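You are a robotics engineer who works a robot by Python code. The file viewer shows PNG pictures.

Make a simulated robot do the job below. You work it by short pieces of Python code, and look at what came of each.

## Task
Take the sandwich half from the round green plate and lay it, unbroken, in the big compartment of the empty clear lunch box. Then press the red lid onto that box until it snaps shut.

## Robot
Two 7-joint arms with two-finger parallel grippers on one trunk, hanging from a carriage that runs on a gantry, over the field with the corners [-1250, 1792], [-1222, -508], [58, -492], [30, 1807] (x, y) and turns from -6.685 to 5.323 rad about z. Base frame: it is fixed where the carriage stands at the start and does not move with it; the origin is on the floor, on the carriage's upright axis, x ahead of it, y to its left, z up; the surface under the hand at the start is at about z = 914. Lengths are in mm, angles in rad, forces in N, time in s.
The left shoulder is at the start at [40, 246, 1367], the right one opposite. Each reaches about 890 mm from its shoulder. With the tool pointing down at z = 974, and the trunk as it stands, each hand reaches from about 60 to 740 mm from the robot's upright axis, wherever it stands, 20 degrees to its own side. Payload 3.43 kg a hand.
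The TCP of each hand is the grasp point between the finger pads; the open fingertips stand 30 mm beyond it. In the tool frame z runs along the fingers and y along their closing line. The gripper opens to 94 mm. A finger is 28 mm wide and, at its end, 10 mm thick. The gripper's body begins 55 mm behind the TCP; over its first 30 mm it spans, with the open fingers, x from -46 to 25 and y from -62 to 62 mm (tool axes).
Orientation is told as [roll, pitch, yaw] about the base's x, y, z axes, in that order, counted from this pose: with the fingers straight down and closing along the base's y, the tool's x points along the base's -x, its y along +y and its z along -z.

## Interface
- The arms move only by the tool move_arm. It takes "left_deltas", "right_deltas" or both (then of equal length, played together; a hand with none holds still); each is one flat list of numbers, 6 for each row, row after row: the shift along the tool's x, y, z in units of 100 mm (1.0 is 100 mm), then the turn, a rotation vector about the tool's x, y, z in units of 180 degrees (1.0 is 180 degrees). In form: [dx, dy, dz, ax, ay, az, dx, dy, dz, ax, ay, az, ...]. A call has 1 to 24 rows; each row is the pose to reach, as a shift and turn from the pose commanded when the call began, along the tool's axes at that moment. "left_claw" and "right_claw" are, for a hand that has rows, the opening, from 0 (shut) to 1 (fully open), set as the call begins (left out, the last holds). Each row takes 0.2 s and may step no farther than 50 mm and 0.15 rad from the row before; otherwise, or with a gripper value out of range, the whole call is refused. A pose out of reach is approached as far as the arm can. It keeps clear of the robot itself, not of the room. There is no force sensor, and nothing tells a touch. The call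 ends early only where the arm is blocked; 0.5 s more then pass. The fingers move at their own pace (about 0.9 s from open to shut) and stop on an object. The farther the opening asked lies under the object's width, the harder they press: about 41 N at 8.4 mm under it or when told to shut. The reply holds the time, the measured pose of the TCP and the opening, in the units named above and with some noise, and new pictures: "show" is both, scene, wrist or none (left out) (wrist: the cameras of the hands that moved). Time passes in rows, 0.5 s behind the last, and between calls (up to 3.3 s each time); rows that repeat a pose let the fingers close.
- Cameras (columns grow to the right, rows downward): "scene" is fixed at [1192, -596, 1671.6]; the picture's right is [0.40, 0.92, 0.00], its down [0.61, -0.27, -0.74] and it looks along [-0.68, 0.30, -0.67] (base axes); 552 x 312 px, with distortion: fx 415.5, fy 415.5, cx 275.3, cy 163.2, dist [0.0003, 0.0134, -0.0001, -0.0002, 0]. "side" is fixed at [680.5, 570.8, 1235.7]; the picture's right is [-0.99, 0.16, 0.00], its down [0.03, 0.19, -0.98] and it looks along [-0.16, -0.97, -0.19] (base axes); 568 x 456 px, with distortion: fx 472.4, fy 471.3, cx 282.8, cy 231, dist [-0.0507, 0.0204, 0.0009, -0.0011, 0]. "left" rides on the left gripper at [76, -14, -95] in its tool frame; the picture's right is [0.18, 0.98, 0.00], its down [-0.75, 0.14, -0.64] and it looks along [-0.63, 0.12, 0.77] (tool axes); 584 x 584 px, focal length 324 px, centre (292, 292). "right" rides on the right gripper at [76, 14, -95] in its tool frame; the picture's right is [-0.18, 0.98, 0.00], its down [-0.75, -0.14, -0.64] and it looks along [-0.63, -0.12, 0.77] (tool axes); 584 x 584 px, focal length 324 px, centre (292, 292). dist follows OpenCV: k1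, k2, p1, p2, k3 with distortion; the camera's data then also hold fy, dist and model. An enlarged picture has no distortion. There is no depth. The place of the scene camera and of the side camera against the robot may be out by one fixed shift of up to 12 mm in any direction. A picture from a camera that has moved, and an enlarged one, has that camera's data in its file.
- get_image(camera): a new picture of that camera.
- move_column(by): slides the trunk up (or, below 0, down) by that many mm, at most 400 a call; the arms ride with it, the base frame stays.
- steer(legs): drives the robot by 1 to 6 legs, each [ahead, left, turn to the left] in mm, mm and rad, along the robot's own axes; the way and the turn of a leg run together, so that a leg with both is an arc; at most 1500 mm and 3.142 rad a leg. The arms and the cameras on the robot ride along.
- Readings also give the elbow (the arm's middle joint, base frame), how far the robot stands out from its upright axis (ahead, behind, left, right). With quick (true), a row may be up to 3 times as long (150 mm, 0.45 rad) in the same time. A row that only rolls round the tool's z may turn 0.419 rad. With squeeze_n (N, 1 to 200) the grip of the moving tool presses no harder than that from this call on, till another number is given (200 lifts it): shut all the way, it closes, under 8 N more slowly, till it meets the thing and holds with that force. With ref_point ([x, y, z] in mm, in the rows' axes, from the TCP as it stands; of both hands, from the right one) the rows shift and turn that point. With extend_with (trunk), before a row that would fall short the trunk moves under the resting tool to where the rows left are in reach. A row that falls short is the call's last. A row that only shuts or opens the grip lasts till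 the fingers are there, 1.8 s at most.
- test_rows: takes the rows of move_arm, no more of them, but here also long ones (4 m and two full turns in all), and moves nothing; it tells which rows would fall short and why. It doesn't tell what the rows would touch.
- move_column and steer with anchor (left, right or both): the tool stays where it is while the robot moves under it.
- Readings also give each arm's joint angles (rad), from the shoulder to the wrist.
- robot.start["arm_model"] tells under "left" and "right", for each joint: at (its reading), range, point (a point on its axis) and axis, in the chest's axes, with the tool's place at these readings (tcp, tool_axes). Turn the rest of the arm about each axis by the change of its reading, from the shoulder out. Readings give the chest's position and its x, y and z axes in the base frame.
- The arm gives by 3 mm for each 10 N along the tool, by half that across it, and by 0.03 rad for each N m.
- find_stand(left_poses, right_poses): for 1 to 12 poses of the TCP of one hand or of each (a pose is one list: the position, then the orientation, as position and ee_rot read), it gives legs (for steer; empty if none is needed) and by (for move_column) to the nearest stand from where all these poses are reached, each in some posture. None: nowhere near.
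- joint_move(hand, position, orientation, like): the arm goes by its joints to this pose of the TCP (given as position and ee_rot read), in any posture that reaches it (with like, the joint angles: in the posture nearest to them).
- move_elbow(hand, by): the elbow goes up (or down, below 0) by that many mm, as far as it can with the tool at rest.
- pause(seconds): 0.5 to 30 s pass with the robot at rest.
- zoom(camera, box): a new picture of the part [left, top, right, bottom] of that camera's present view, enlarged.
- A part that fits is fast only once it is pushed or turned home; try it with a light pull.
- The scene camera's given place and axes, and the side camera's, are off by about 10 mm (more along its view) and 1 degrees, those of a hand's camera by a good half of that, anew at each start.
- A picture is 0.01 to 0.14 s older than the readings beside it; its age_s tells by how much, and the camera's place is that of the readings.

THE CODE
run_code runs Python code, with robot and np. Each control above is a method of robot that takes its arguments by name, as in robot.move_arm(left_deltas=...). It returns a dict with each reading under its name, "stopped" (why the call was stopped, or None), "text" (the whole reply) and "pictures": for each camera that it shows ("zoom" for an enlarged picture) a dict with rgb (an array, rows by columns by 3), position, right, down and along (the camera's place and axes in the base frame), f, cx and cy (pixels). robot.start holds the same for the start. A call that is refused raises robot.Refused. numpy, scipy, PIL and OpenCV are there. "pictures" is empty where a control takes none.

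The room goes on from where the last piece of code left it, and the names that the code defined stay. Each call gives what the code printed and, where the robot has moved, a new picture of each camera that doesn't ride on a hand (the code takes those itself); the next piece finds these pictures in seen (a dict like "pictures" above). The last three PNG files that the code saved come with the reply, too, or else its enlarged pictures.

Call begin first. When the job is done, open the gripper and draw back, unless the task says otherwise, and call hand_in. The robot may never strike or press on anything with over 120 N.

Request:
begin()

```text
The code runs in /workdir/runs/start0.
time_s: 0.0
left_position: [318.3, 45.7, 1185.8]
left_ee_rot: [0.0, 0.0, 0.001]
left_opening: 94.0
left_joint angles: [2.119, 0.326, -1.801, 2.26, -1.199, 0.368, -2.768]
left_elbow: [324.3, 327.8, 1534.4]
right_position: [481.5, -424.3, 1155.7]
right_ee_rot: [-0.001, 0.0, 0.0]
right_opening: 94.1
right_joint angles: [-0.681, 2.335, 0.365, 1.758, -1.0, 0.475, 2.3]
right_elbow: [214.3, -482.5, 1537.8]
trunk travel left (down, up): [-600.0, 181.0]
robot x, y, heading: [-1.1, -1.3, -0.001]
stands out: [536.0, 94.0, 399.0, 565.0]
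chest position: [0.0, -0.2, 1366.7]
chest axes: [[1.0, 0.0, 0.0], [0.0, 1.0, 0.0], [0.0, 0.0, 1.0]]
at 0 s; pictures: scene, side
```

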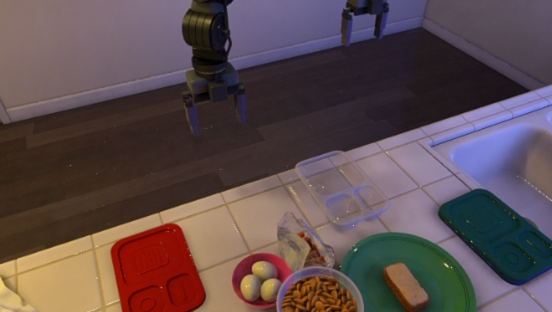

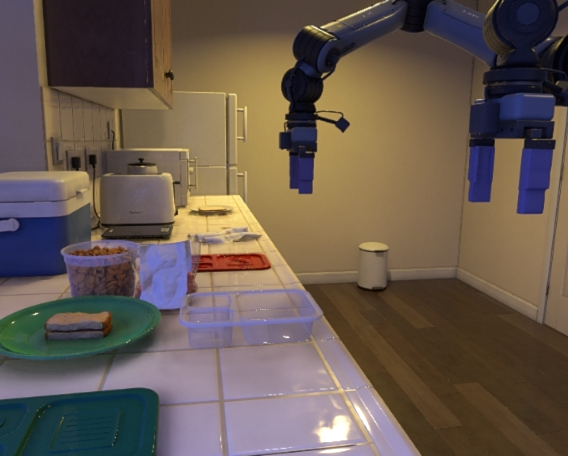

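```python
from PIL import Image
import cv2, json
print(robot.start.keys())
print(robot.start['arm_model'])
for k,v in robot.start['pictures'].items():
    print(k,{a:b for a,b in v.items() if a!='rgb'})
def save(p,name):
    Image.fromarray(p['rgb']).save(name)
z=robot.zoom(camera='scene',box=[260,130,500,312]); save(z['pictures']['zoom'],'a.png')
print({a:b for a,b in z['pictures']['zoom'].items() if a!='rgb'}, z['pictures']['zoom']['rgb'].shape)
l=robot.get_image(camera='left'); save(l['pictures']['left'],'b.png')
r=robot.get_image(camera='right'); save(r['pictures']['right'],'c.png')
print(l['text'])
```

```text
dict_keys(['stopped', 'text', 'time_s', 'left_position', 'left_ee_rot', 'left_opening', 'left_joint angles', 'left_elbow', 'right_position', 'right_ee_rot', 'right_opening', 'right_joint angles', 'right_elbow', 'trunk travel left (down, up)', 'robot x, y, heading', 'stands out', 'chest position', 'chest axes', 'pictures', 'arm_model'])
{'left': {'at': [2.11918, 0.32568, -1.80083, 2.26055, -1.19887, 0.36896, -2.76757], 'range': [[-1.15192, 2.96706], [-0.40143, 2.56563], [-2.56563, 2.56563], [0.03491, 2.51327], [-1.46608, 1.46608], [-2.00713, 2.00713], [-3.00197, 3.00197]], 'point': [[40.0, 173.2, 0.0], [40.0, 246.2, 0.0], [122.2, 278.7, 50.2], [325.9, 325.7, 166.4], [291.5, 56.0, 81.7], [317.7, 45.8, 8.8], [317.7, 45.8, -46.2]], 'axis': [[0.0, -1.0, 0.0], [-0.5214, 0.0, 0.8533], [-0.8085, -0.3199, -0.494], [0.4454, 0.216, -0.8689], [-0.8684, 0.3402, -0.3606], [0.3647, 0.9311, 0.0001], [-0.0001, -0.0001, 1.0]], 'slides': [False, False, False, False, False, False, False], 'tcp': [317.7, 45.8, -181.2], 'tool_axes': [[-1.0, -0.0007, -0.0001], [-0.0007, 1.0, 0.0001], [0.0001, 0.0001, -1.0]]}, 'right': {'at': [-0.68068, 2.33508, 0.3653, 1.75772, -1.00042, 0.47403, 2.30052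], 'range': [[-1.15192, 2.96706], [-0.40143, 2.56563], [-2.56563, 2.56563], [0.03491, 2.51327], [-1.46608, 1.46608], [-2.00713, 2.00713], [-3.00197, 3.00197]], 'point': [[40.0, -173.2, 0.0], [40.0, -246.2, 0.0], [84.3, -319.6, 54.7], [215.3, -483.0, 170.1], [458.0, -397.0, 48.4], [481.7, -423.7, -21.1], [481.7, -423.7, -76.1]], 'axis': [[0.0, -1.0, 0.0], [-0.7772, 0.0, 0.6293], [0.4355, -0.7219, 0.5378], [0.1466, 0.6463, 0.7488], [0.5929, -0.6634, 0.4565], [0.7456, 0.6664, -0.0001], [0.0, -0.0001, -1.0]], 'slides': [False, False, False, False, False, False, False], 'tcp': [481.7, -423.7, -211.1], 'tool_axes': [[-1.0, 0.0003, 0.0], [0.0003, 1.0, -0.0001], [0.0, -0.0001, -1.0]]}}
scene {'position': array([1192. , -596. , 1671.6]), 'right': array([0.4017, 0.9158, 0.    ]), 'down': array([ 0.6115, -0.2682, -0.7444]), 'along': array([-0.6817,  0.299 , -0.6677]), 'f': 415.5, 'cx': 275.3, 'cy': 163.2, 'fy': 415.5, 'dist': array([ 0.0003,  0.0134, -0.0001, -0.0002,  0.    ]), 'model': 'radial', 'age_s': 0.079}
right {'position': array([ 404.6, -410.4, 1251.4]), 'right': array([ 1.848e-01,  9.827e-01, -4.000e-04]), 'down': array([ 0.7529, -0.1412,  0.6428]), 'along': array([ 0.6317, -0.1191, -0.766 ]), 'f': 323.9, 'cx': 292.0, 'cy': 292.0, 'age_s': 0.038}
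left {'position': array([ 241.6,   32.4, 1279.7]), 'right': array([-1.850e-01,  9.828e-01, -2.000e-04]), 'down': array([0.7545, 0.1421, 0.6408]), 'along': array([ 0.6298,  0.1183, -0.7678]), 'f': 323.9, 'cx': 292.0, 'cy': 292.0, 'age_s': 0.02}
side {'position': array([ 680.5,  570.8, 1235.7]), 'right': array([-0.9863,  0.1647,  0.    ]), 'down': array([ 0.0321,  0.1919, -0.9809]), 'along': array([-0.1616, -0.9675, -0.1946]), 'f': 472.4, 'cx': 282.8, 'cy': 231.0, 'fy': 471.3, 'dist': array([-0.0507,  0.0204,  0.0009, -0.0011,  0.    ]), 'model': 'radial', 'age_s': 0.109}
{'position': array([1192. , -596. , 1671.6]), 'right': array([0.4017, 0.9158, 0.    ]), 'down': array([ 0.6115, -0.2682, -0.7444]), 'along': array([-0.6817,  0.299 , -0.6677]), 'f': 718.2, 'cx': 95.1, 'cy': 57.3, 'age_s': 0.079} (315, 552, 3)
taken
at 0 s; pictures: a.png, b.png, c.png
```

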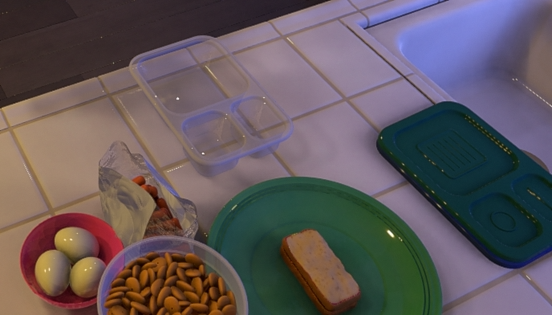

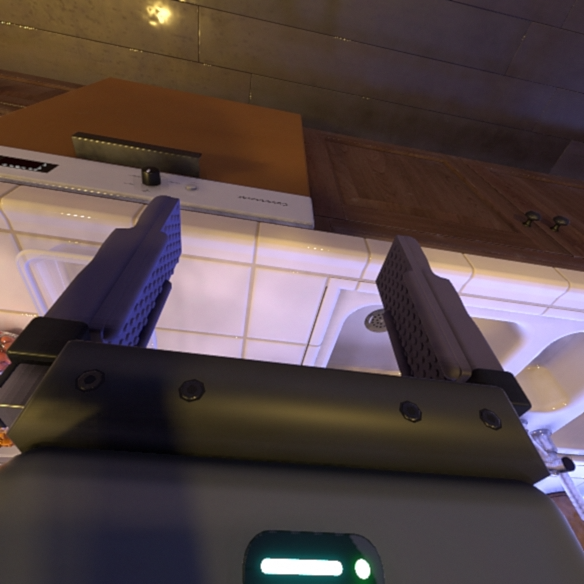

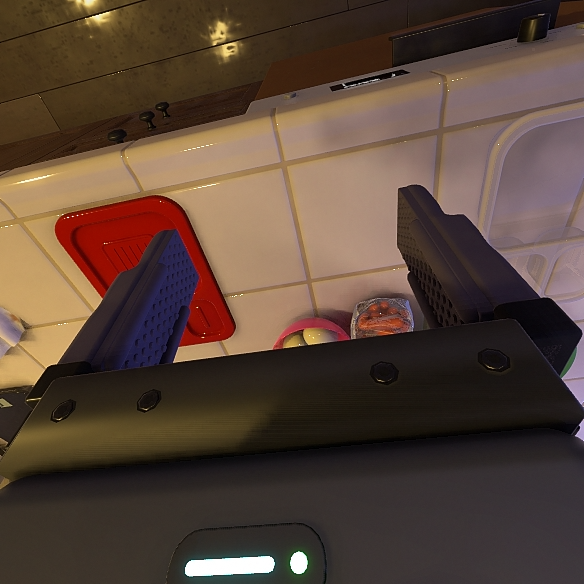

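```python
from scipy.spatial.transform import Rotation as Rot
np.set_printoptions(precision=1,suppress=True)
def ray(p,u,v):
    if 'dist' in p and p.get('dist') is not None:
        K=np.array([[p['f'],0,p['cx']],[0,p.get('fy',p['f']),p['cy']],[0,0,1.]])
        x,y=cv2.undistortPoints(np.array([[[u,v]]],float),K,np.array(p['dist'],float))[0,0]
    else:
        x=(u-p['cx'])/p['f']; y=(v-p['cy'])/p['f']
    d=np.array(p['along'])+x*np.array(p['right'])+y*np.array(p['down'])
    return np.array(p['position'],float),d/np.linalg.norm(d)
def onz(p,u,v,z):
    o,d=ray(p,u,v); return o+d*(z-o[2])/d[2]
def proj(p,X):
    X=np.atleast_2d(np.array(X,float))-np.array(p['position'])
    c=np.stack([X@np.array(p['right']),X@np.array(p['down']),X@np.array(p['along'])],1)
    if 'dist' in p and p.get('dist') is not None:
        K=np.array([[p['f'],0,p['cx']],[0,p.get('fy',p['f']),p['cy']],[0,0,1.]])
        return cv2.projectPoints(c,np.zeros(3),np.zeros(3),K,np.array(p['dist'],float))[0][:,0]
    return np.stack([p['cx']+p['f']*c[:,0]/c[:,2],p['cy']+p['f']*c[:,1]/c[:,2]],1)
def tri(obs):
    A=np.zeros((3,3));b=np.zeros(3);R=[]
    for p,u,v in obs:
        o,d=ray(p,u,v);M=np.eye(3)-np.outer(d,d);A+=M;b+=M@o;R.append((o,M))
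    X=np.linalg.solve(A,b)
    return X,[float(np.linalg.norm(M@(X-o))) for o,M in R]
S=robot.start['pictures']['scene']; D=robot.start['pictures']['side']
for n,(u,v,zz) in dict(lid1=(112,245,920),lid2=(178,222,920),lid3=(205,300,920),box1=(294,164,955),box2=(340,149,955),box3=(390,205,955),box4=(340,229,955),sw1=(383,268,950),sw2=(403,262,950),sw3=(428,297,950),sw4=(410,306,950),plate=(407,290,925),nuts=(320,298,1010),bag=(289,212,1010)).items():
    print(n,onz(S,u,v,zz))
z=robot.zoom(camera='side',box=[0,220,340,390]); Zs=z['pictures']['zoom']; save(Zs,'a.png')
z=robot.zoom(camera='scene',box=[90,205,230,312]); save(z['pictures']['zoom'],'b.png')
z=robot.zoom(camera='scene',box=[285,140,400,240]); save(z['pictures']['zoom'],'c.png')
```

```text
lid1 [ 528.1 -700.7  920. ]
lid2 [ 521.9 -550.7  920. ]
lid3 [ 740.4 -550.   920. ]
box1 [ 482.6 -232.2  955. ]
box2 [477.9 -93.  955. ]
box3 [700.5 -89.5 955. ]
box4 [ 715.6 -231.9  955. ]
sw1 [ 834.9 -200.6  950. ]
sw2 [ 839.3 -154.6  950. ]
sw3 [ 923.7 -159.3  950. ]
sw4 [ 925.2 -202.4  950. ]
plate [ 885.1 -172.7  925. ]
nuts [ 871.7 -370.  1010. ]
bag [ 669.3 -335.2 1010. ]
at 0 s; pictures: a.png, b.png, c.png
```

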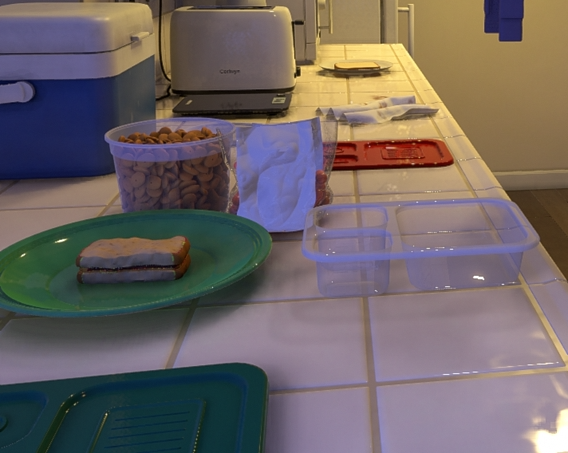

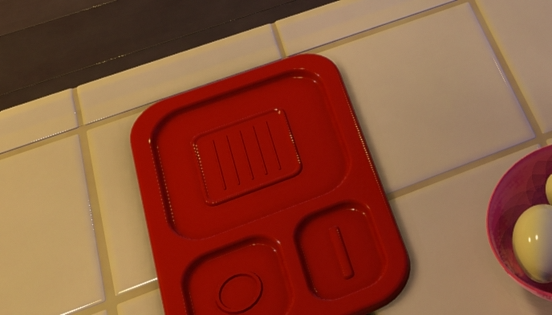

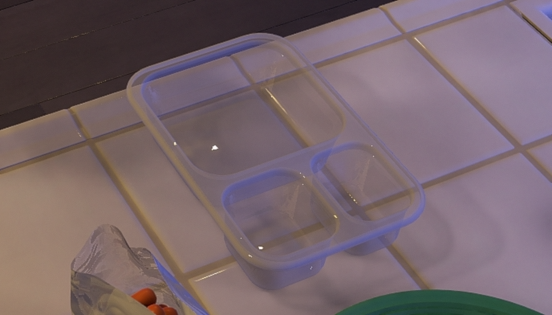

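```python
R0=np.diag([-1.,1,-1])
def RM(rpy): return Rot.from_euler('xyz',rpy).as_matrix()@R0
def RPY(R): return Rot.from_matrix(R@R0.T).as_euler('xyz')
last=dict(robot.start)
cmd={}
def upd(r):
    for k,v in r.items():
        if k not in('pictures',): last[k]=v
    return r
def meas(h): return np.array(last[h+'_position'],float),RM(last[h+'_ee_rot'])
def sync(h=None):
    for k in ([h] if h else ['left','right']): cmd[k]=meas(k)
sync()
def path(p0,Ra,p1,Rb,step=40,rstep=0.12,n=None):
    rv=Rot.from_matrix(Ra.T@Rb).as_rotvec()
    if n is None: n=max(1,int(np.ceil(np.linalg.norm(p1-p0)/step)),int(np.ceil(np.linalg.norm(rv)/rstep)))
    return [(p0+(p1-p0)*i/n,Ra@Rot.from_rotvec(rv*i/n).as_matrix()) for i in range(1,n+1)]
def rows_of(h,poses):
    p0,Ra=cmd[h]; out=[]
    for p,R in poses:
        out+=list(Ra.T@(p-p0)/100)+list(Rot.from_matrix(Ra.T@R).as_rotvec()/np.pi)
    return [float(x) for x in out]
def status(h):
    print(h,'pos',np.round(last[h+'_position'],1),'rot',list(np.round(last[h+'_ee_rot'],3).tolist()),'open',last[h+'_opening'],'elbow',last[h+'_elbow'],'t',last['time_s'])
def play(h,poses,claw=None,show=None,verbose=True,**kw):
    r=None
    for i in range(0,len(poses),24):
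        ch=poses[i:i+24]
        a={h+'_deltas':rows_of(h,ch)}
        if claw is not None: a[h+'_claw']=float(claw)
        if show and i+24>=len(poses): a['show']=show
        a.update(kw)
        r=upd(robot.move_arm(**a))
        if r['stopped']:
            print('STOPPED',r['stopped'],r['text']); sync(h); break
        cmd[h]=ch[-1]
    if verbose:
        status(h)
        e=meas(h)[0]-cmd[h][0]
        if np.linalg.norm(e)>2.5: print('  err',e, r['text'][:400])
    return r
def go(h,p=None,rpy=None,R=None,claw=None,step=40,rstep=0.12,hold=0,n=None,**kw):
    p0,Ra=cmd[h]
    p1=p0 if p is None else np.array(p,float)
    Rb=R if R is not None else (Ra if rpy is None else RM(rpy))
    ps=path(p0,Ra,p1,Rb,step,rstep,n); ps+= [ps[-1]]*hold
    return play(h,ps,claw,**kw)
def test(h,wps):
    ps=[(np.array(p,float),RM(r)) for p,r in wps]
    r=robot.test_rows(**{h+'_deltas':rows_of(h,ps)}); print(r['text']); return r
def pic(cam,name=None):
    r=robot.get_image(camera=cam); p=r['pictures'][cam]
    if name: save(p,name)
    return p
def zm(cam,box,name=None):
    r=robot.zoom(camera=cam,box=[int(b) for b in box]); p=r['pictures']['zoom']
    if name: save(p,name)
    return p
test('right',[([620,-600,1130],[0,0,0])])
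print(robot.find_stand(right_poses=[[880,-180,945,0,0,0],[880,-180,1100,0,0,0],[550,-160,945,0,0,0]])['text'])
print(robot.find_stand(left_poses=[[880,-180,945,0,0,0],[880,-180,1100,0,0,0],[550,-160,945,0,0,0]])['text'])
```

```text
right hand would fall short: row 1 (row 1: joint 1, 2 at its end (1 is at the shoulder); short by 32.0 mm and 0.0 rad; another posture of the arm reaches the last pose; with extend_with the robot looks for a place from which the rows are in reach)
legs: [[50.1, -78.9, 0.0], [0.0, 0.0, 1.047]]
by: -100.0
legs: [[50.1, -78.9, 0.0], [0.0, 0.0, -1.571]]
by: -100.0
at 0 s; pictures: scene, side
```

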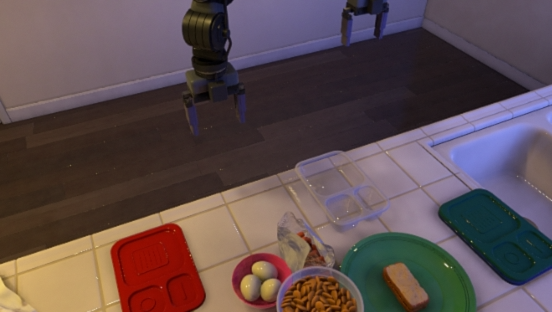

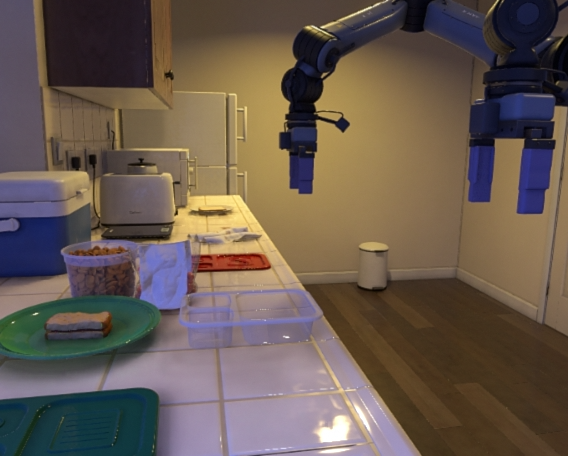

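```python
r=upd(robot.steer(legs=[[40,-200,0]])); print(r['text']); sync()
go('right',[600,-620,1120],[0,0,0])
go('left',[560,-160,1150],[0,0,0])
P1=pic('right','a.png'); P2=pic('left','b.png')
```

```text
time_s: 1.9
left_position: [357.9, -153.0, 1186.1]
left_ee_rot: [0.0, 0.0, 0.004]
left_opening: 94.0
left_joint angles: [2.119, 0.326, -1.801, 2.26, -1.199, 0.368, -2.768]
left_elbow: [363.0, 127.6, 1533.4]
right_position: [524.0, -621.5, 1157.4]
right_ee_rot: [-0.001, 0.0, 0.003]
right_opening: 94.1
right_joint angles: [-0.681, 2.335, 0.365, 1.758, -1.0, 0.475, 2.3]
right_elbow: [260.7, -681.4, 1537.5]
trunk travel left (down, up): [-600.0, 181.0]
robot x, y, heading: [38.3, -201.7, 0.001]
stands out: [536.0, 94.0, 399.0, 565.0]
chest position: [40.0, -200.1, 1367.3]
chest axes: [[1.0, 0.0032, 0.0001], [-0.0032, 1.0, -0.0001], [-0.0001, 0.0001, 1.0]]
right pos [ 600.  -619.3 1118.2] rot [-0.001, 0.003, 0.001] open 94.1 elbow [324.6, -638.9, 1506.7] t 2.9
left pos [ 561.5 -160.2 1148.3] rot [0.001, 0.001, 0.004] open 94.0 elbow [350.6, 1.9, 1570.9] t 4.5
at 4 s; pictures: scene, side, a.png, b.png
```

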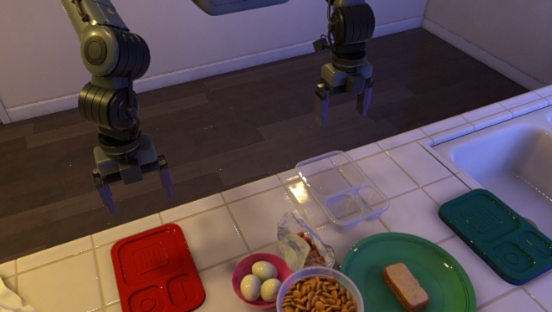

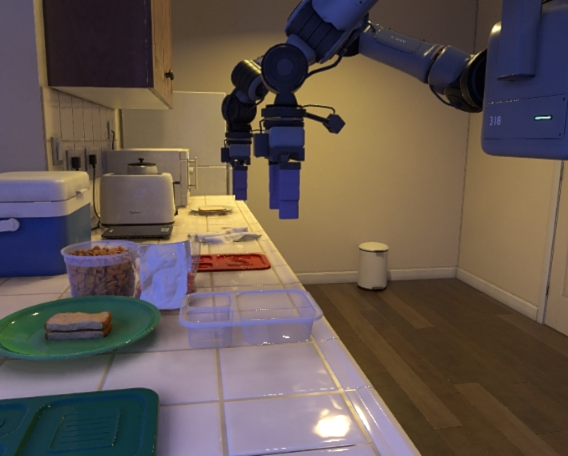

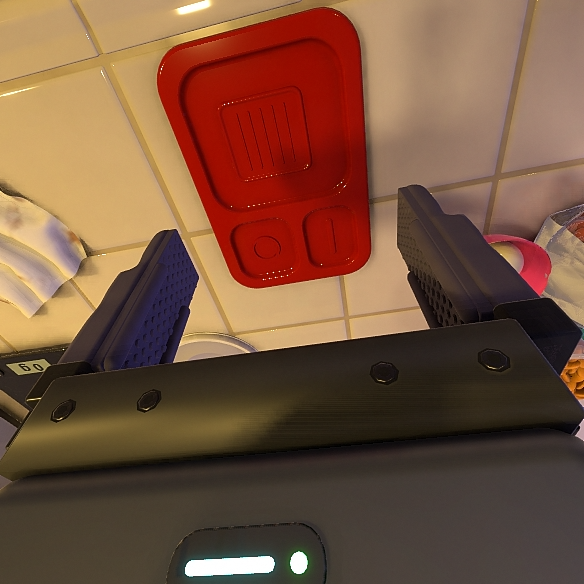

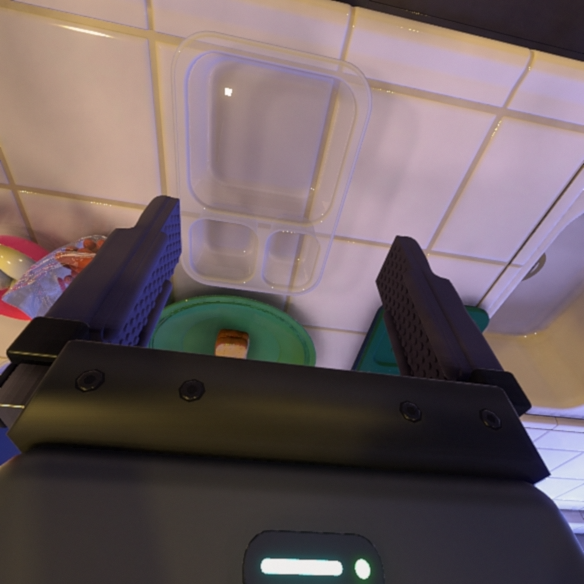

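```python
def ortho(p,x0,x1,y0,y1,z,s=3,grid=20,name=None,gain=1.0):
    # columns: +y to the right ; rows: +x downward
    ys=np.arange(y0,y1,1/s); xs=np.arange(x0,x1,1/s)
    Y,X=np.meshgrid(ys,xs)
    uv=proj(p,np.stack([X.ravel(),Y.ravel(),np.full(X.size,z)],1)).astype(np.float32)
    im=cv2.remap(np.ascontiguousarray(p['rgb']),uv[:,0].reshape(X.shape),uv[:,1].reshape(X.shape),cv2.INTER_CUBIC)
    im=np.clip(im.astype(float)*gain,0,255).astype(np.uint8)
    if grid:
        ov=im.copy()
        for x in range(int(np.ceil(x0/grid)*grid),int(x1),grid):
            r=int(round((x-x0)*s)); cv2.line(ov,(0,r),(im.shape[1],r),(0,255,0),1)
        for y in range(int(np.ceil(y0/grid)*grid),int(y1),grid):
            c=int(round((y-y0)*s)); cv2.line(ov,(c,0),(c,im.shape[0]),(0,255,0),1)
        im=cv2.addWeighted(ov,0.25,im,0.75,0)
        for x in range(int(np.ceil(x0/grid)*grid),int(x1),grid):
            cv2.putText(im,str(x),(0,int((x-x0)*s)-2),0,0.4,(255,255,255),1)
        for y in range(int(np.ceil(y0/grid)*grid),int(y1),grid):
            cv2.putText(im,str(y),(int((y-y0)*s)+1,12),0,0.4,(255,255,255),1)
    if name: Image.fromarray(im).save(name)
    return im
ZL1=zm('right',[120,0,420,300]); ZB1=zm('left',[120,10,420,310])
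ortho(ZL1,480,780,-740,-510,924,name='a.png',gain=1.4)
ortho(ZB1,450,750,-280,-50,960,name='b.png')
save(ZL1,'c.png')
```

```text
at 4 s; pictures: a.png, b.png, c.png
```

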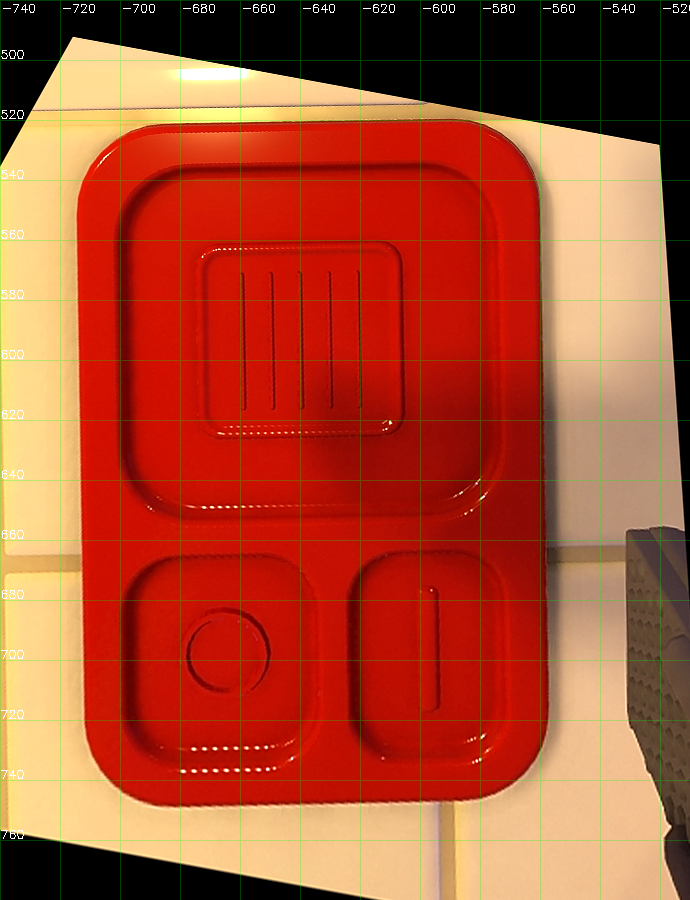

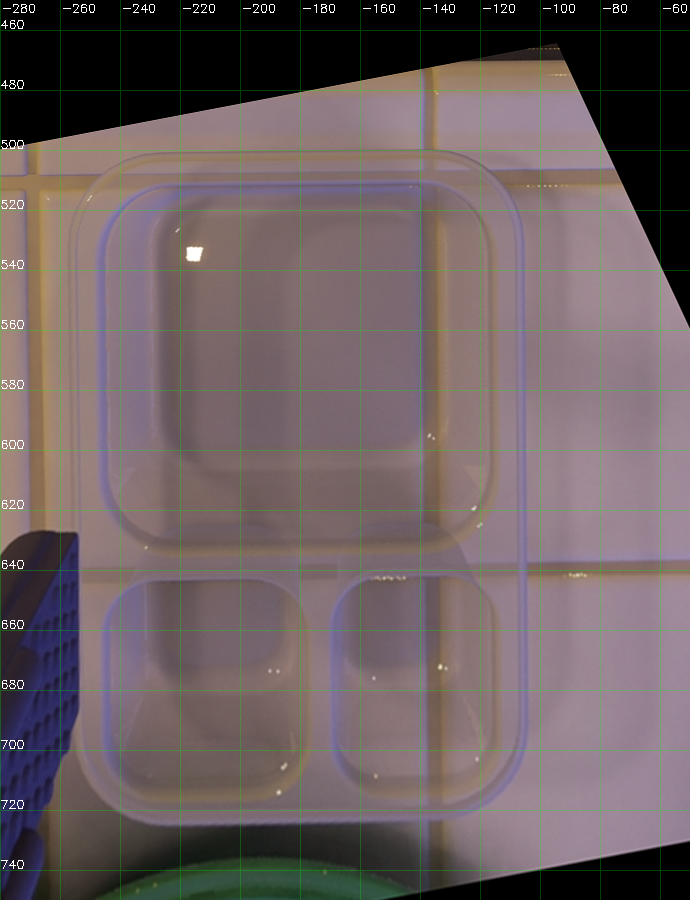

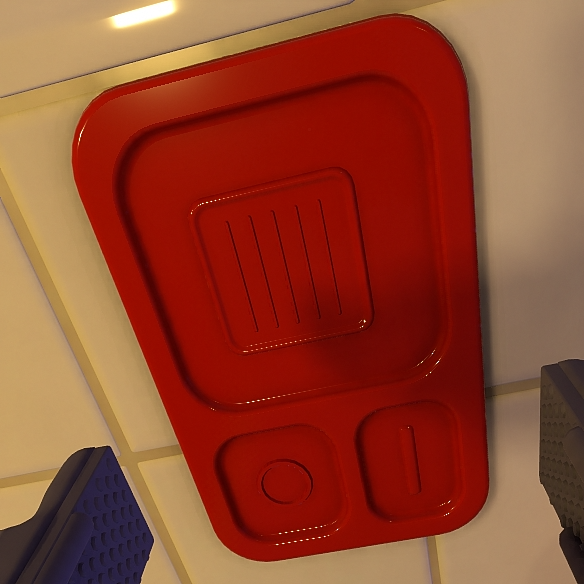

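```python
go('left',[380,-100,1190],[0,0,0])
go('right',[540,-600,1160],[0,0,0])
r=upd(robot.steer(legs=[[5,100,0],[0,0,1.047]])); print(r['text']); sync()
test('right',[([800,-180,1130],[0,0,0]),([880,-180,1100],[0,0,0]),([880,-180,950],[0,0,0]),([880,-180,1050],[0,0,0]),([565,-180,1050],[0,0,0]),([565,-180,950],[0,0,0])])
```

```text
left pos [ 379.3  -97.4 1191.4] rot [-0.002, -0.003, 0.003] open 94.0 elbow [282.7, 128.1, 1628.5] t 6.0
  err [-0.7  2.6  1.4] time_s: 6.0
left_position: [379.3, -97.4, 1191.4]
left_ee_rot: [-0.002, -0.003, 0.003]
left_opening: 94.0
left_joint angles: [2.545, 0.304, -2.299, 2.325, -0.71, 0.457, -2.834]
left_elbow: [282.7, 128.1, 1628.5]
right_position: [599.6, -620.2, 1117.9]
right_ee_rot: [0.0, -0.001, 0.003]
right_opening: 94.1
right_joint angles: [-0.948, 2.496, 0.429, 1.436, -0.897, 0.572, 2.274]
right_elbow: [325.5, 
right pos [ 540.9 -599.7 1159.3] rot [-0.001, -0.004, 0.004] open 94.1 elbow [273.6, -670.1, 1536.9] t 6.8
time_s: 10.4
left_position: [128.3, 242.3, 1190.5]
left_ee_rot: [0.0, 0.0, 1.042]
left_opening: 94.0
left_joint angles: [2.543, 0.302, -2.299, 2.321, -0.71, 0.463, -2.836]
left_elbow: [-114.1, 273.8, 1629.1]
right_position: [643.4, 125.8, 1159.3]
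right_ee_rot: [0.0, 0.003, 1.042]
right_opening: 94.1
right_joint angles: [-0.73, 2.388, 0.424, 1.726, -1.0, 0.496, 2.342]
right_elbow: [565.6, -137.1, 1539.8]
trunk travel left (down, up): [-599.0, 182.0]
robot x, y, heading: [44.8, -102.1, 1.046]
stands out: [553.0, 94.0, 404.0, 551.0]
chest position: [44.0, -100.4, 1366.9]
chest axes: [[0.5046, 0.8634, 0.0001], [-0.8634, 0.5046, 0.0002], [0.0002, -0.0002, 1.0]]
right hand would fall short: row 3 (row 3: joint 1 at its end (1 is at the shoulder); short by 16.0 mm and 0.0 rad; another posture of the arm reaches the last pose; with extend_with the robot looks for a place from which the rows are in reach)
at 10 s; pictures: scene, side
```

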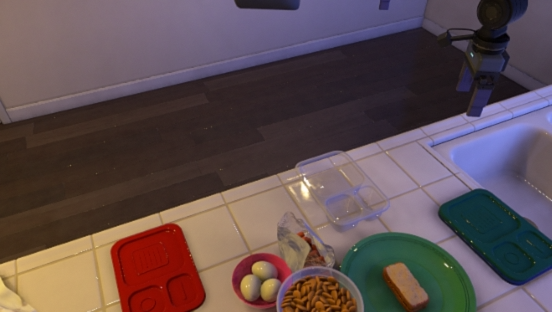

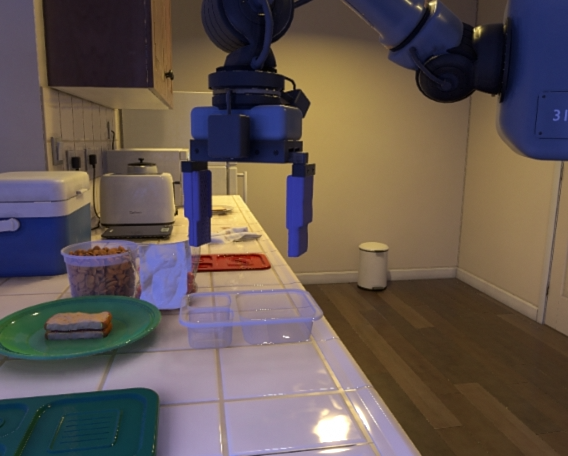

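```python
views=[]
def snap(h,name=None,tag=''):
    upd(robot.pause(seconds=0.5))
    r=robot.get_image(camera=h); p=r['pictures'][h]
    p['hand']=h; p['tcp']=meas(h); p['tag']=tag
    views.append(p)
    if name: save(p,name)
    return p
go('right',[620,-170,1200],[0,0,0])
r=upd(robot.move_column(by=-70)); sync(); status('right')
go('right',[600,-170,1130],[0,0,0]); V1=snap('right','a.png','box')
go('right',[740,-170,1130],[0,0,0]); V2=snap('right','b.png','mid')
go('right',[880,-170,1100],[0,0,0]); V3=snap('right','c.png','sw')
```

```text
right pos [ 618.7 -169.6 1201.2] rot [0.003, 0.0, -0.003] open 94.1 elbow [463.2, -409.1, 1547.8] t 12.7
right pos [ 619.6 -169.7 1129.7] rot [0.003, -0.001, -0.002] open 94.1 elbow [464.3, -405.5, 1478.7] t 14.1
right pos [ 601.1 -171.2 1130.3] rot [0.002, -0.001, -0.003] open 94.1 elbow [455.7, -417.0, 1481.1] t 14.8
right pos [ 738.4 -171.9 1130.3] rot [0.004, 0.005, -0.002] open 94.1 elbow [524.0, -361.7, 1461.4] t 16.5
  err [-1.6 -1.9  0.3] time_s: 16.5
left_position: [129.5, 243.0, 1120.1]
left_ee_rot: [0.0, 0.0, 1.042]
left_opening: 94.0
left_joint angles: [2.543, 0.302, -2.297, 2.321, -0.712, 0.463, -2.836]
left_elbow: [-109.2, 271.2, 1557.5]
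right_position: [738.4, -171.9, 1130.3]
right_ee_rot: [0.004, 0.005, -0.002]
right_opening: 94.1
right_joint angles: [0.297, 2.126, -0.578, 1.78, -1.227, 0.473, 2.665]
right_elbow: [524.0, -3
right pos [ 879.9 -171.4 1098.1] rot [0.003, 0.004, -0.002] open 94.1 elbow [590.3, -246.7, 1419.3] t 18.2
at 19 s; pictures: scene, side, a.png, b.png, c.png
```

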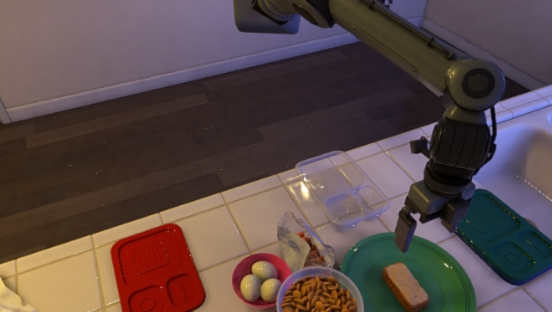

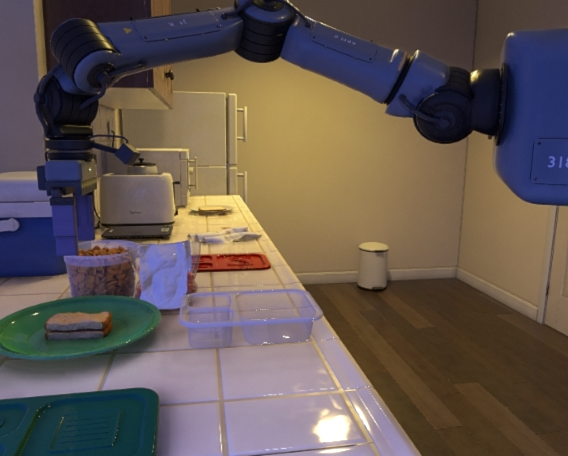

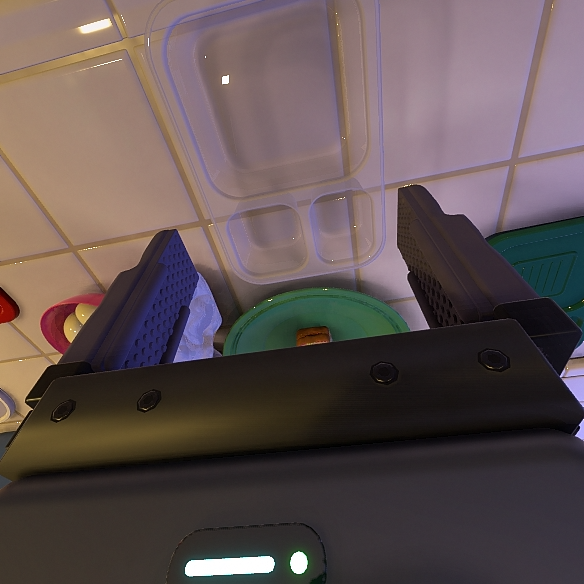

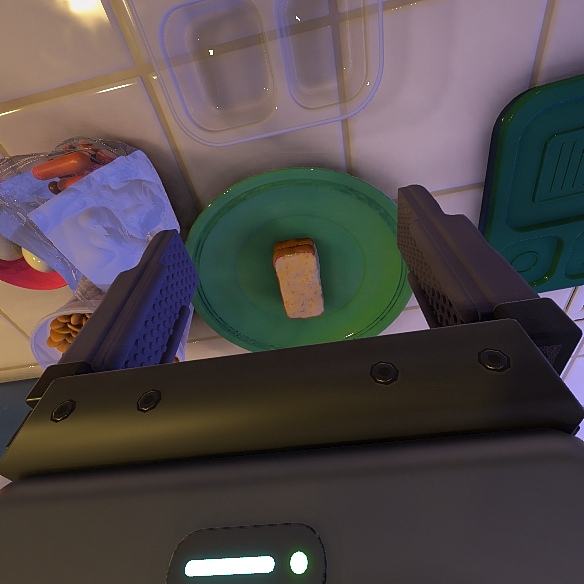

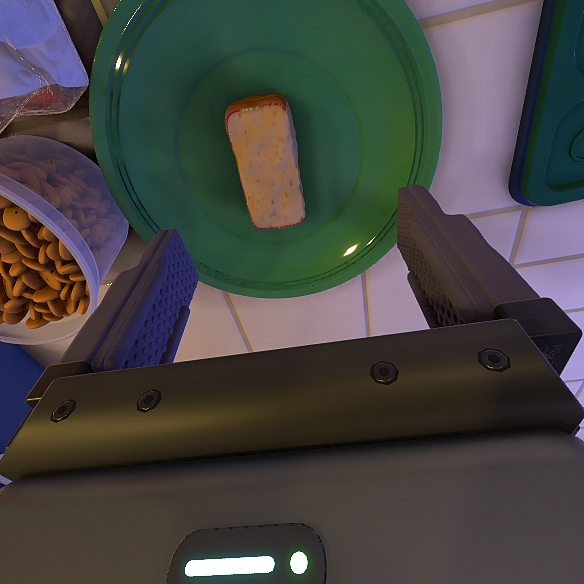

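```python
def szoom(h,box,name=None,tag=''):
    r=robot.zoom(camera=h,box=[int(b) for b in box]); p=r['pictures']['zoom']
    p['hand']=h; p['tcp']=meas(h); p['tag']=tag
    if name: save(p,name)
    return p
def around(p,X,half):
    u,v=proj(p,X)[0]; 
    u=np.clip(u,half,584-half); v=np.clip(v,half,584-half)
    return [u-half,v-half,u+half,v+half]
SW=[880,-185,945]
Z3=szoom('right',around(V3,SW,100))
go('right',[860,-140,1100],[0,0,0.7]); V4=snap('right',None,'sw'); Z4=szoom('right',around(V4,SW,100))
go('right',[850,-190,1110],[0,0,-0.6]); V5=snap('right',None,'sw'); Z5=szoom('right',around(V5,SW,100))
go('right',[800,-180,1060],[0,0,0]); V6=snap('right',None,'sw'); Z6=szoom('right',around(V6,SW,100))
ims=[ortho(p,815,945,-230,-140,948,s=4,grid=10,gain=1.3) for p in (Z3,Z4,Z5,Z6)]
Image.fromarray(np.hstack(ims)).save('a.png')
save(Z6,'b.png')
Zs=zm('side',[20,290,140,360],'c.png')
```

```text
right pos [ 859.1 -141.3 1100. ] rot [0.0, 0.001, 0.706] open 94.1 elbow [577.1, -235.2, 1447.3] t 20.2
right pos [ 849.1 -190.8 1109.2] rot [0.0, -0.003, -0.595] open 94.1 elbow [573.7, -296.3, 1420.4] t 23.2
right pos [ 799.3 -181.9 1060.7] rot [-0.002, -0.005, 0.005] open 94.1 elbow [561.3, -331.0, 1416.2] t 25.1
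at 26 s; pictures: scene, side, a.png, b.png, c.png
```

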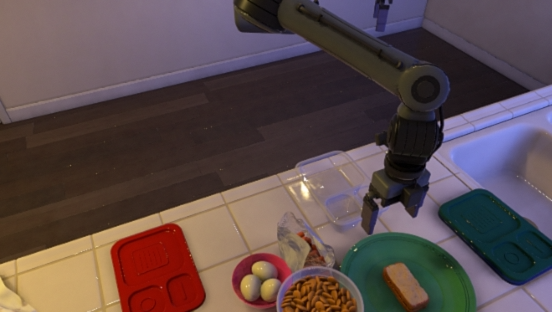

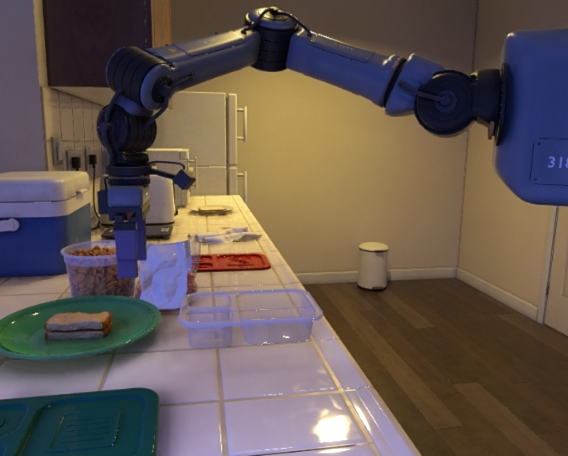

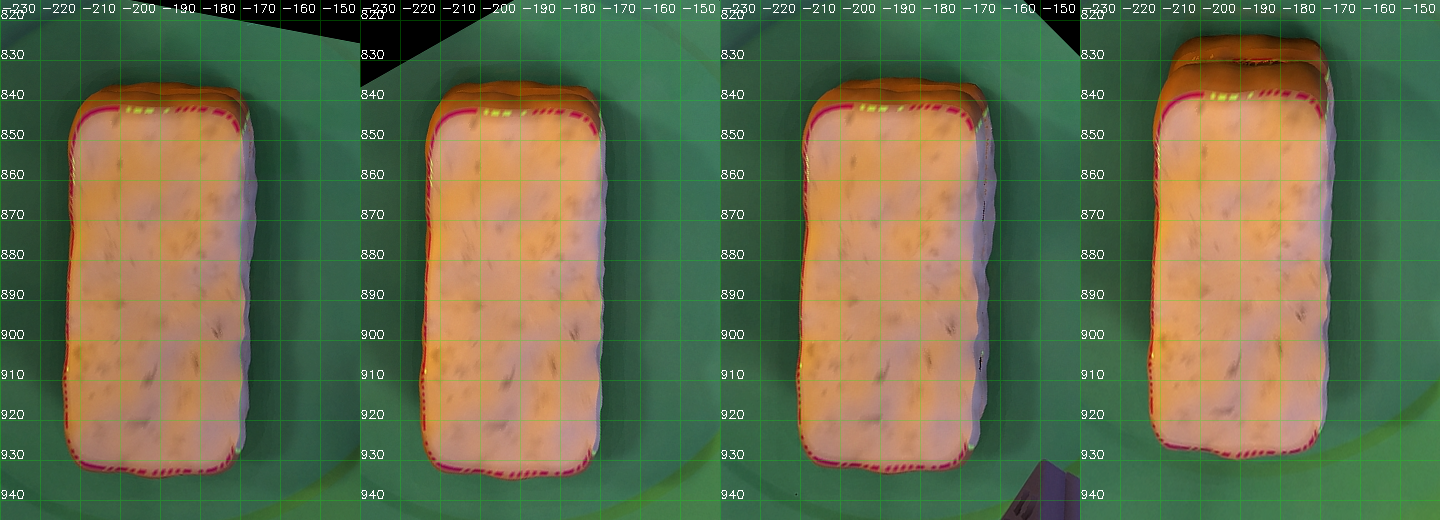

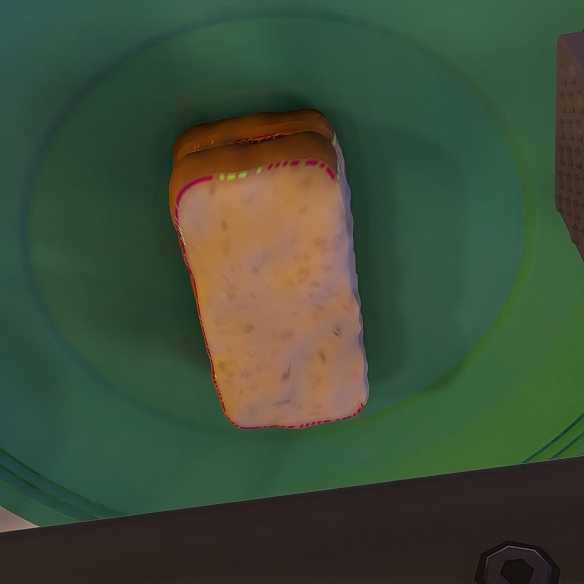

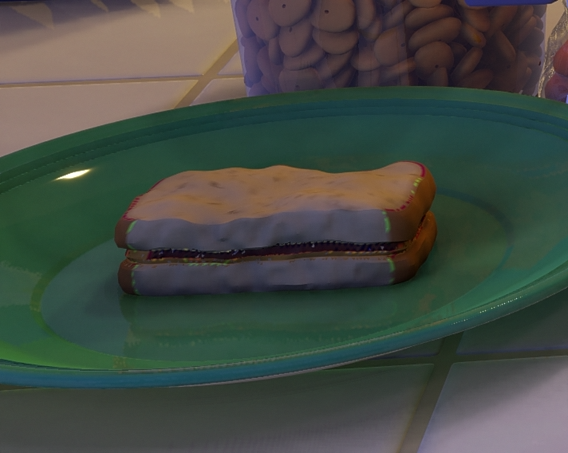

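```python
from scipy.optimize import least_squares
def patch(p,X,half,s):
    im=ortho(p,X[0]-half,X[0]+half,X[1]-half,X[1]+half,X[2],s=s,grid=0)
    g=im.astype(np.float32)
    g=g-cv2.GaussianBlur(g,(0,0),3*s)
    return cv2.GaussianBlur(g,(0,0),0.35*s)
def match(pref,p,X,half=9,srch=9,s=4):
    X=np.array(X,float)
    a=patch(pref,X,half+srch,s)[srch*s:-srch*s,srch*s:-srch*s]; b=patch(p,X,half+srch,s)
    m=cv2.matchTemplate(b,a,cv2.TM_CCOEFF_NORMED)
    i,j=np.unravel_index(m.argmax(),m.shape)
    if not(0<i<m.shape[0]-1 and 0<j<m.shape[1]-1): return None,0
    di=0.5*(m[i-1,j]-m[i+1,j])/(m[i-1,j]-2*m[i,j]+m[i+1,j]); dj=0.5*(m[i,j-1]-m[i,j+1])/(m[i,j-1]-2*m[i,j]+m[i,j+1])
    Xn=X+np.array([(i+di)/s-srch,(j+dj)/s-srch,0])
    return proj(p,Xn)[0],float(m[i,j])
# nominal camera in tool frame
NOM={}
def camR(p): return np.stack([p['right'],p['down'],p['along']],1)
NOM['right']=(np.array([76,14,-95.]),None); NOM['left']=(np.array([76,-14,-95.]),None)
for p in views: 
    t,R=p['tcp']; print(R.T@(p['position']-t), np.round(R.T@np.array(p['along']),3).tolist())
def corr(p,c,dv=None):
    # c: shift (camera axes, mm) and turn (camera axes, rad)
    q=dict(p); Rc=camR(p); pos=np.array(p['position'])+Rc@c[:3]; Rn=Rc@Rot.from_rotvec(c[3:6]).as_matrix()
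    if dv is not None:
        Rv=Rot.from_rotvec(dv[3:]).as_matrix(); t=p['tcp'][0]
        pos=t+Rv@(pos-t)+dv[:3]; Rn=Rv@Rn
    q['position']=pos; q['right'],q['down'],q['along']=Rn.T
    return q
OBS=[] # (feature id, picture, uv, view id)
PTS={}
def addfeat(name,X,ref,others,thr=0.6,**kw):
    PTS[name]=np.array(X,float); OBS.append((name,ref,proj(ref,X)[0])); sc=[]
    for p in others:
        uv,s=match(ref,p,X,**kw); sc.append(round(s,2))
        if s>thr: OBS.append((name,p,uv))
    print(name,sc)
for i,X in enumerate([(855,-200,942),(872,-180,942),(900,-180,942),(912,-195,942),(905,-202,942)]):
    addfeat('sw%d'%i,X,Z3,[Z4,Z5,Z6],half=8,srch=6)
ims=[ortho(p,440,1100,-480,80,914,s=0.8,grid=50) for p in (V1,V2,V3,V4,V5,V6)]
Image.fromarray(np.vstack([np.hstack(ims[:3]),np.hstack(ims[3:])])).save('a.png')
```

```text
[ 77.2  13.1 -94.8] [-0.63, -0.119, 0.768]
[ 78.1  14.1 -95.7] [-0.632, -0.117, 0.766]
[ 76.8  14.  -95. ] [-0.633, -0.119, 0.765]
[ 75.7  15.7 -94.2] [-0.628, -0.12, 0.769]
[ 77.1  13.7 -93.8] [-0.63, -0.119, 0.767]
[ 76.7  13.3 -92.3] [-0.631, -0.116, 0.767]
sw0 [0.99, 0.99, 0.98]
sw1 [0.97, 0.93, 0.97]
sw2 [0.98, 0.92, 0.98]
sw3 [0.99, 0.98, 0.98]
sw4 [0.98, 0.97, 0.96]
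at 26 s; pictures: a.png
```

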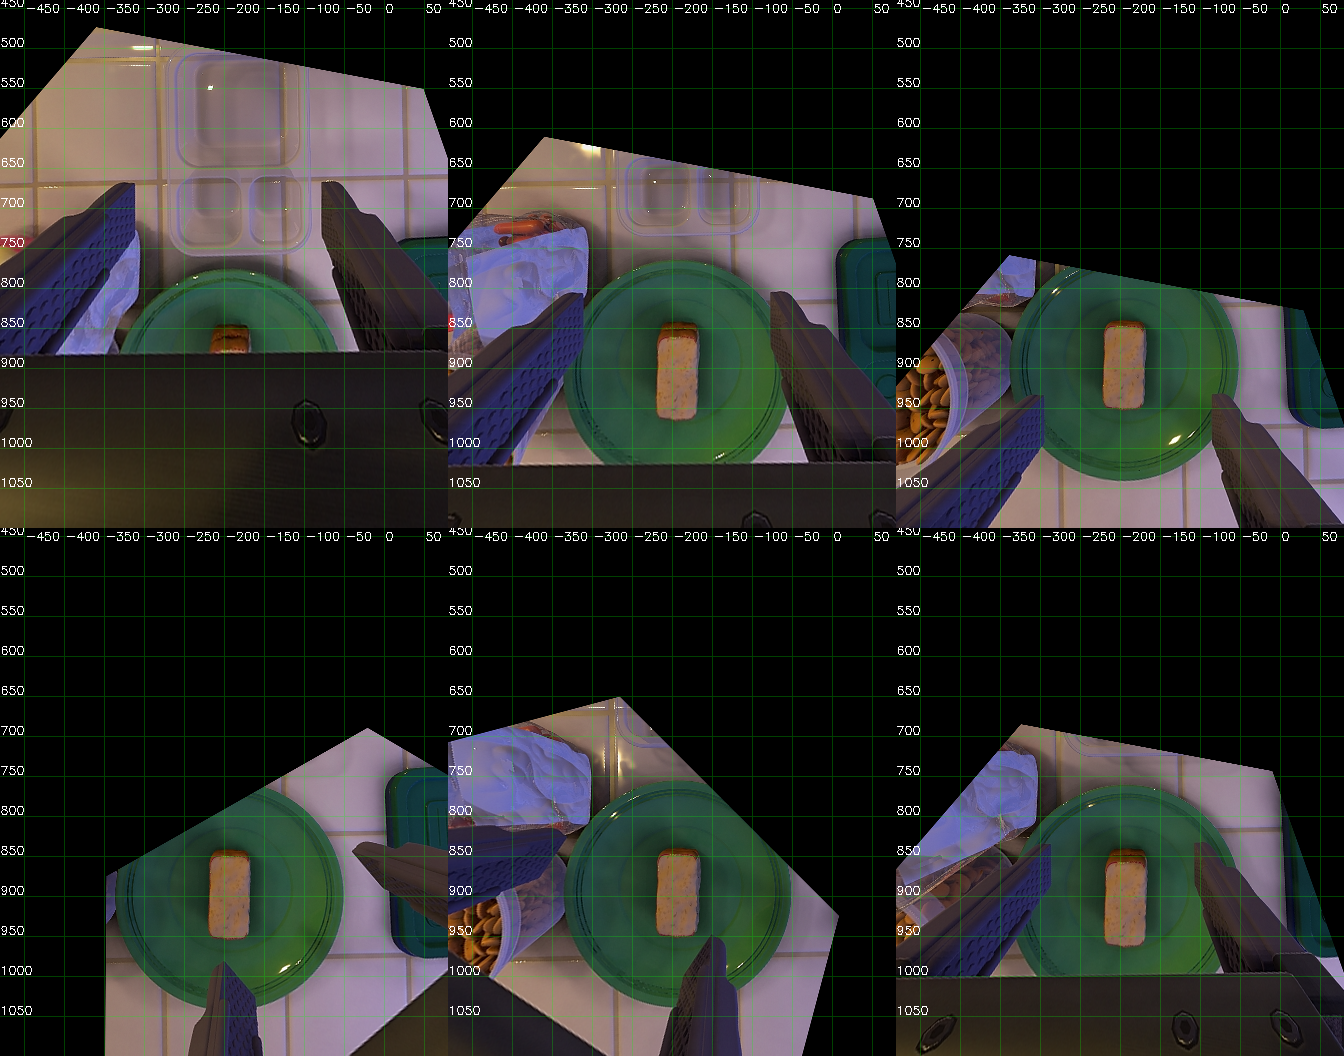

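```python
def BA(OBS,PTS,zfix={},c0=None,sig_t=0.7,sig_r=0.002,csig=(3.5,0.007),verbose=True):
    names=sorted({o[0] for o in OBS}); pics=[]
    def key(p): return p.get('vid',id(p))
    keys=[]
    for o in OBS:
        if key(o[1]) not in keys: keys.append(key(o[1]))
    nv=len(keys)
    if c0 is None: c0=np.zeros(6)
    x0=np.concatenate([c0,np.zeros(6*nv)]+[PTS[n] for n in names])
    def res(x):
        c=x[:6]; dv=x[6:6+6*nv].reshape(nv,6); P=x[6+6*nv:].reshape(-1,3); out=[]; cache={}
        for n,p,uv in OBS:
            if id(p) not in cache: cache[id(p)]=corr(p,c,dv[keys.index(key(p))])
            q=cache[id(p)]
            out+=list((proj(q,P[names.index(n)])[0]-uv)*324/p['f']/0.3)
        out+=list((c-c0)/np.array([csig[0]]*3+[csig[1]]*3))
        out+=list((dv/np.array([sig_t]*3+[sig_r]*3)).ravel())
        for n,(z,s) in zfix.items(): out.append((P[names.index(n)][2]-z)/s)
        return np.array(out)
    s=least_squares(res,x0,loss='soft_l1',f_scale=2,x_scale='jac')
    C=np.linalg.inv(s.jac.T@s.jac); sd=np.sqrt(np.diag(C))
    P=s.x[6+6*nv:].reshape(-1,3); sP=sd[6+6*nv:].reshape(-1,3)
    if verbose:
        print('cam',np.round(s.x[:3],2).tolist(),np.round(s.x[3:6],4).tolist(),'sd',np.round(sd[:3],2).tolist(),np.round(sd[3:6],4).tolist(),'rms',np.sqrt(np.mean(s.fun[:2*len(OBS)]**2)))
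        for n,a,b in zip(names,P,sP): print(n,a,b)
    return s.x[:6],dict(zip(names,P)),dict(zip(keys,s.x[6:6+6*nv].reshape(nv,6)))
for Zp,Vp in ((Z3,V3),(Z4,V4),(Z5,V5),(Z6,V6)): Zp['vid']=id(Vp)
addfeat('t1',(664,-283,914),V1,[V2],half=14,srch=8,s=2)
addfeat('t2',(662,22,914),V1,[V2],half=14,srch=8,s=2)
addfeat('sw5',(885,-192,942),V3,[V2,V4,V5,V6],half=30,srch=8,s=2)
c,P,dv=BA(OBS,PTS)
```

```text
t1 [0.43]
t2 [0]
sw5 [0.92, 0.85, 0.86, 0.84]
code10:23: RuntimeWarning: invalid value encountered in sqrt
  C=np.linalg.inv(s.jac.T@s.jac); sd=np.sqrt(np.diag(C))
cam [0.97, 1.9, 1.7] [0.0015, 0.0008, 0.0028] sd [1.54, 2.65, 2.98] [0.0056, 0.005, 0.0053] rms 0.35889700729126456
sw0 [ 856.9 -197.8  943. ] [1.  1.  4.5]
sw1 [ 873.4 -177.9  944.9] [1.1 1.  4.5]
sw2 [ 902.4 -178.2  941.2] [1.3 1.1 4.6]
sw3 [ 912.6 -192.7  945.2] [1.4 1.1 4.6]
sw4 [ 905.7 -199.5  945.1] [1.4 1.1 4.6]
sw5 [ 887.2 -190.1  942.1] [1.2 1.1 4.5]
t1 [ 614.4 -235.8 1028.8] [nan nan nan]
t2 [648.2   1.6 951.1] [18898488.4 24682946.5 42443372.3]
at 26 s; pictures: none, as the robot has not moved
```

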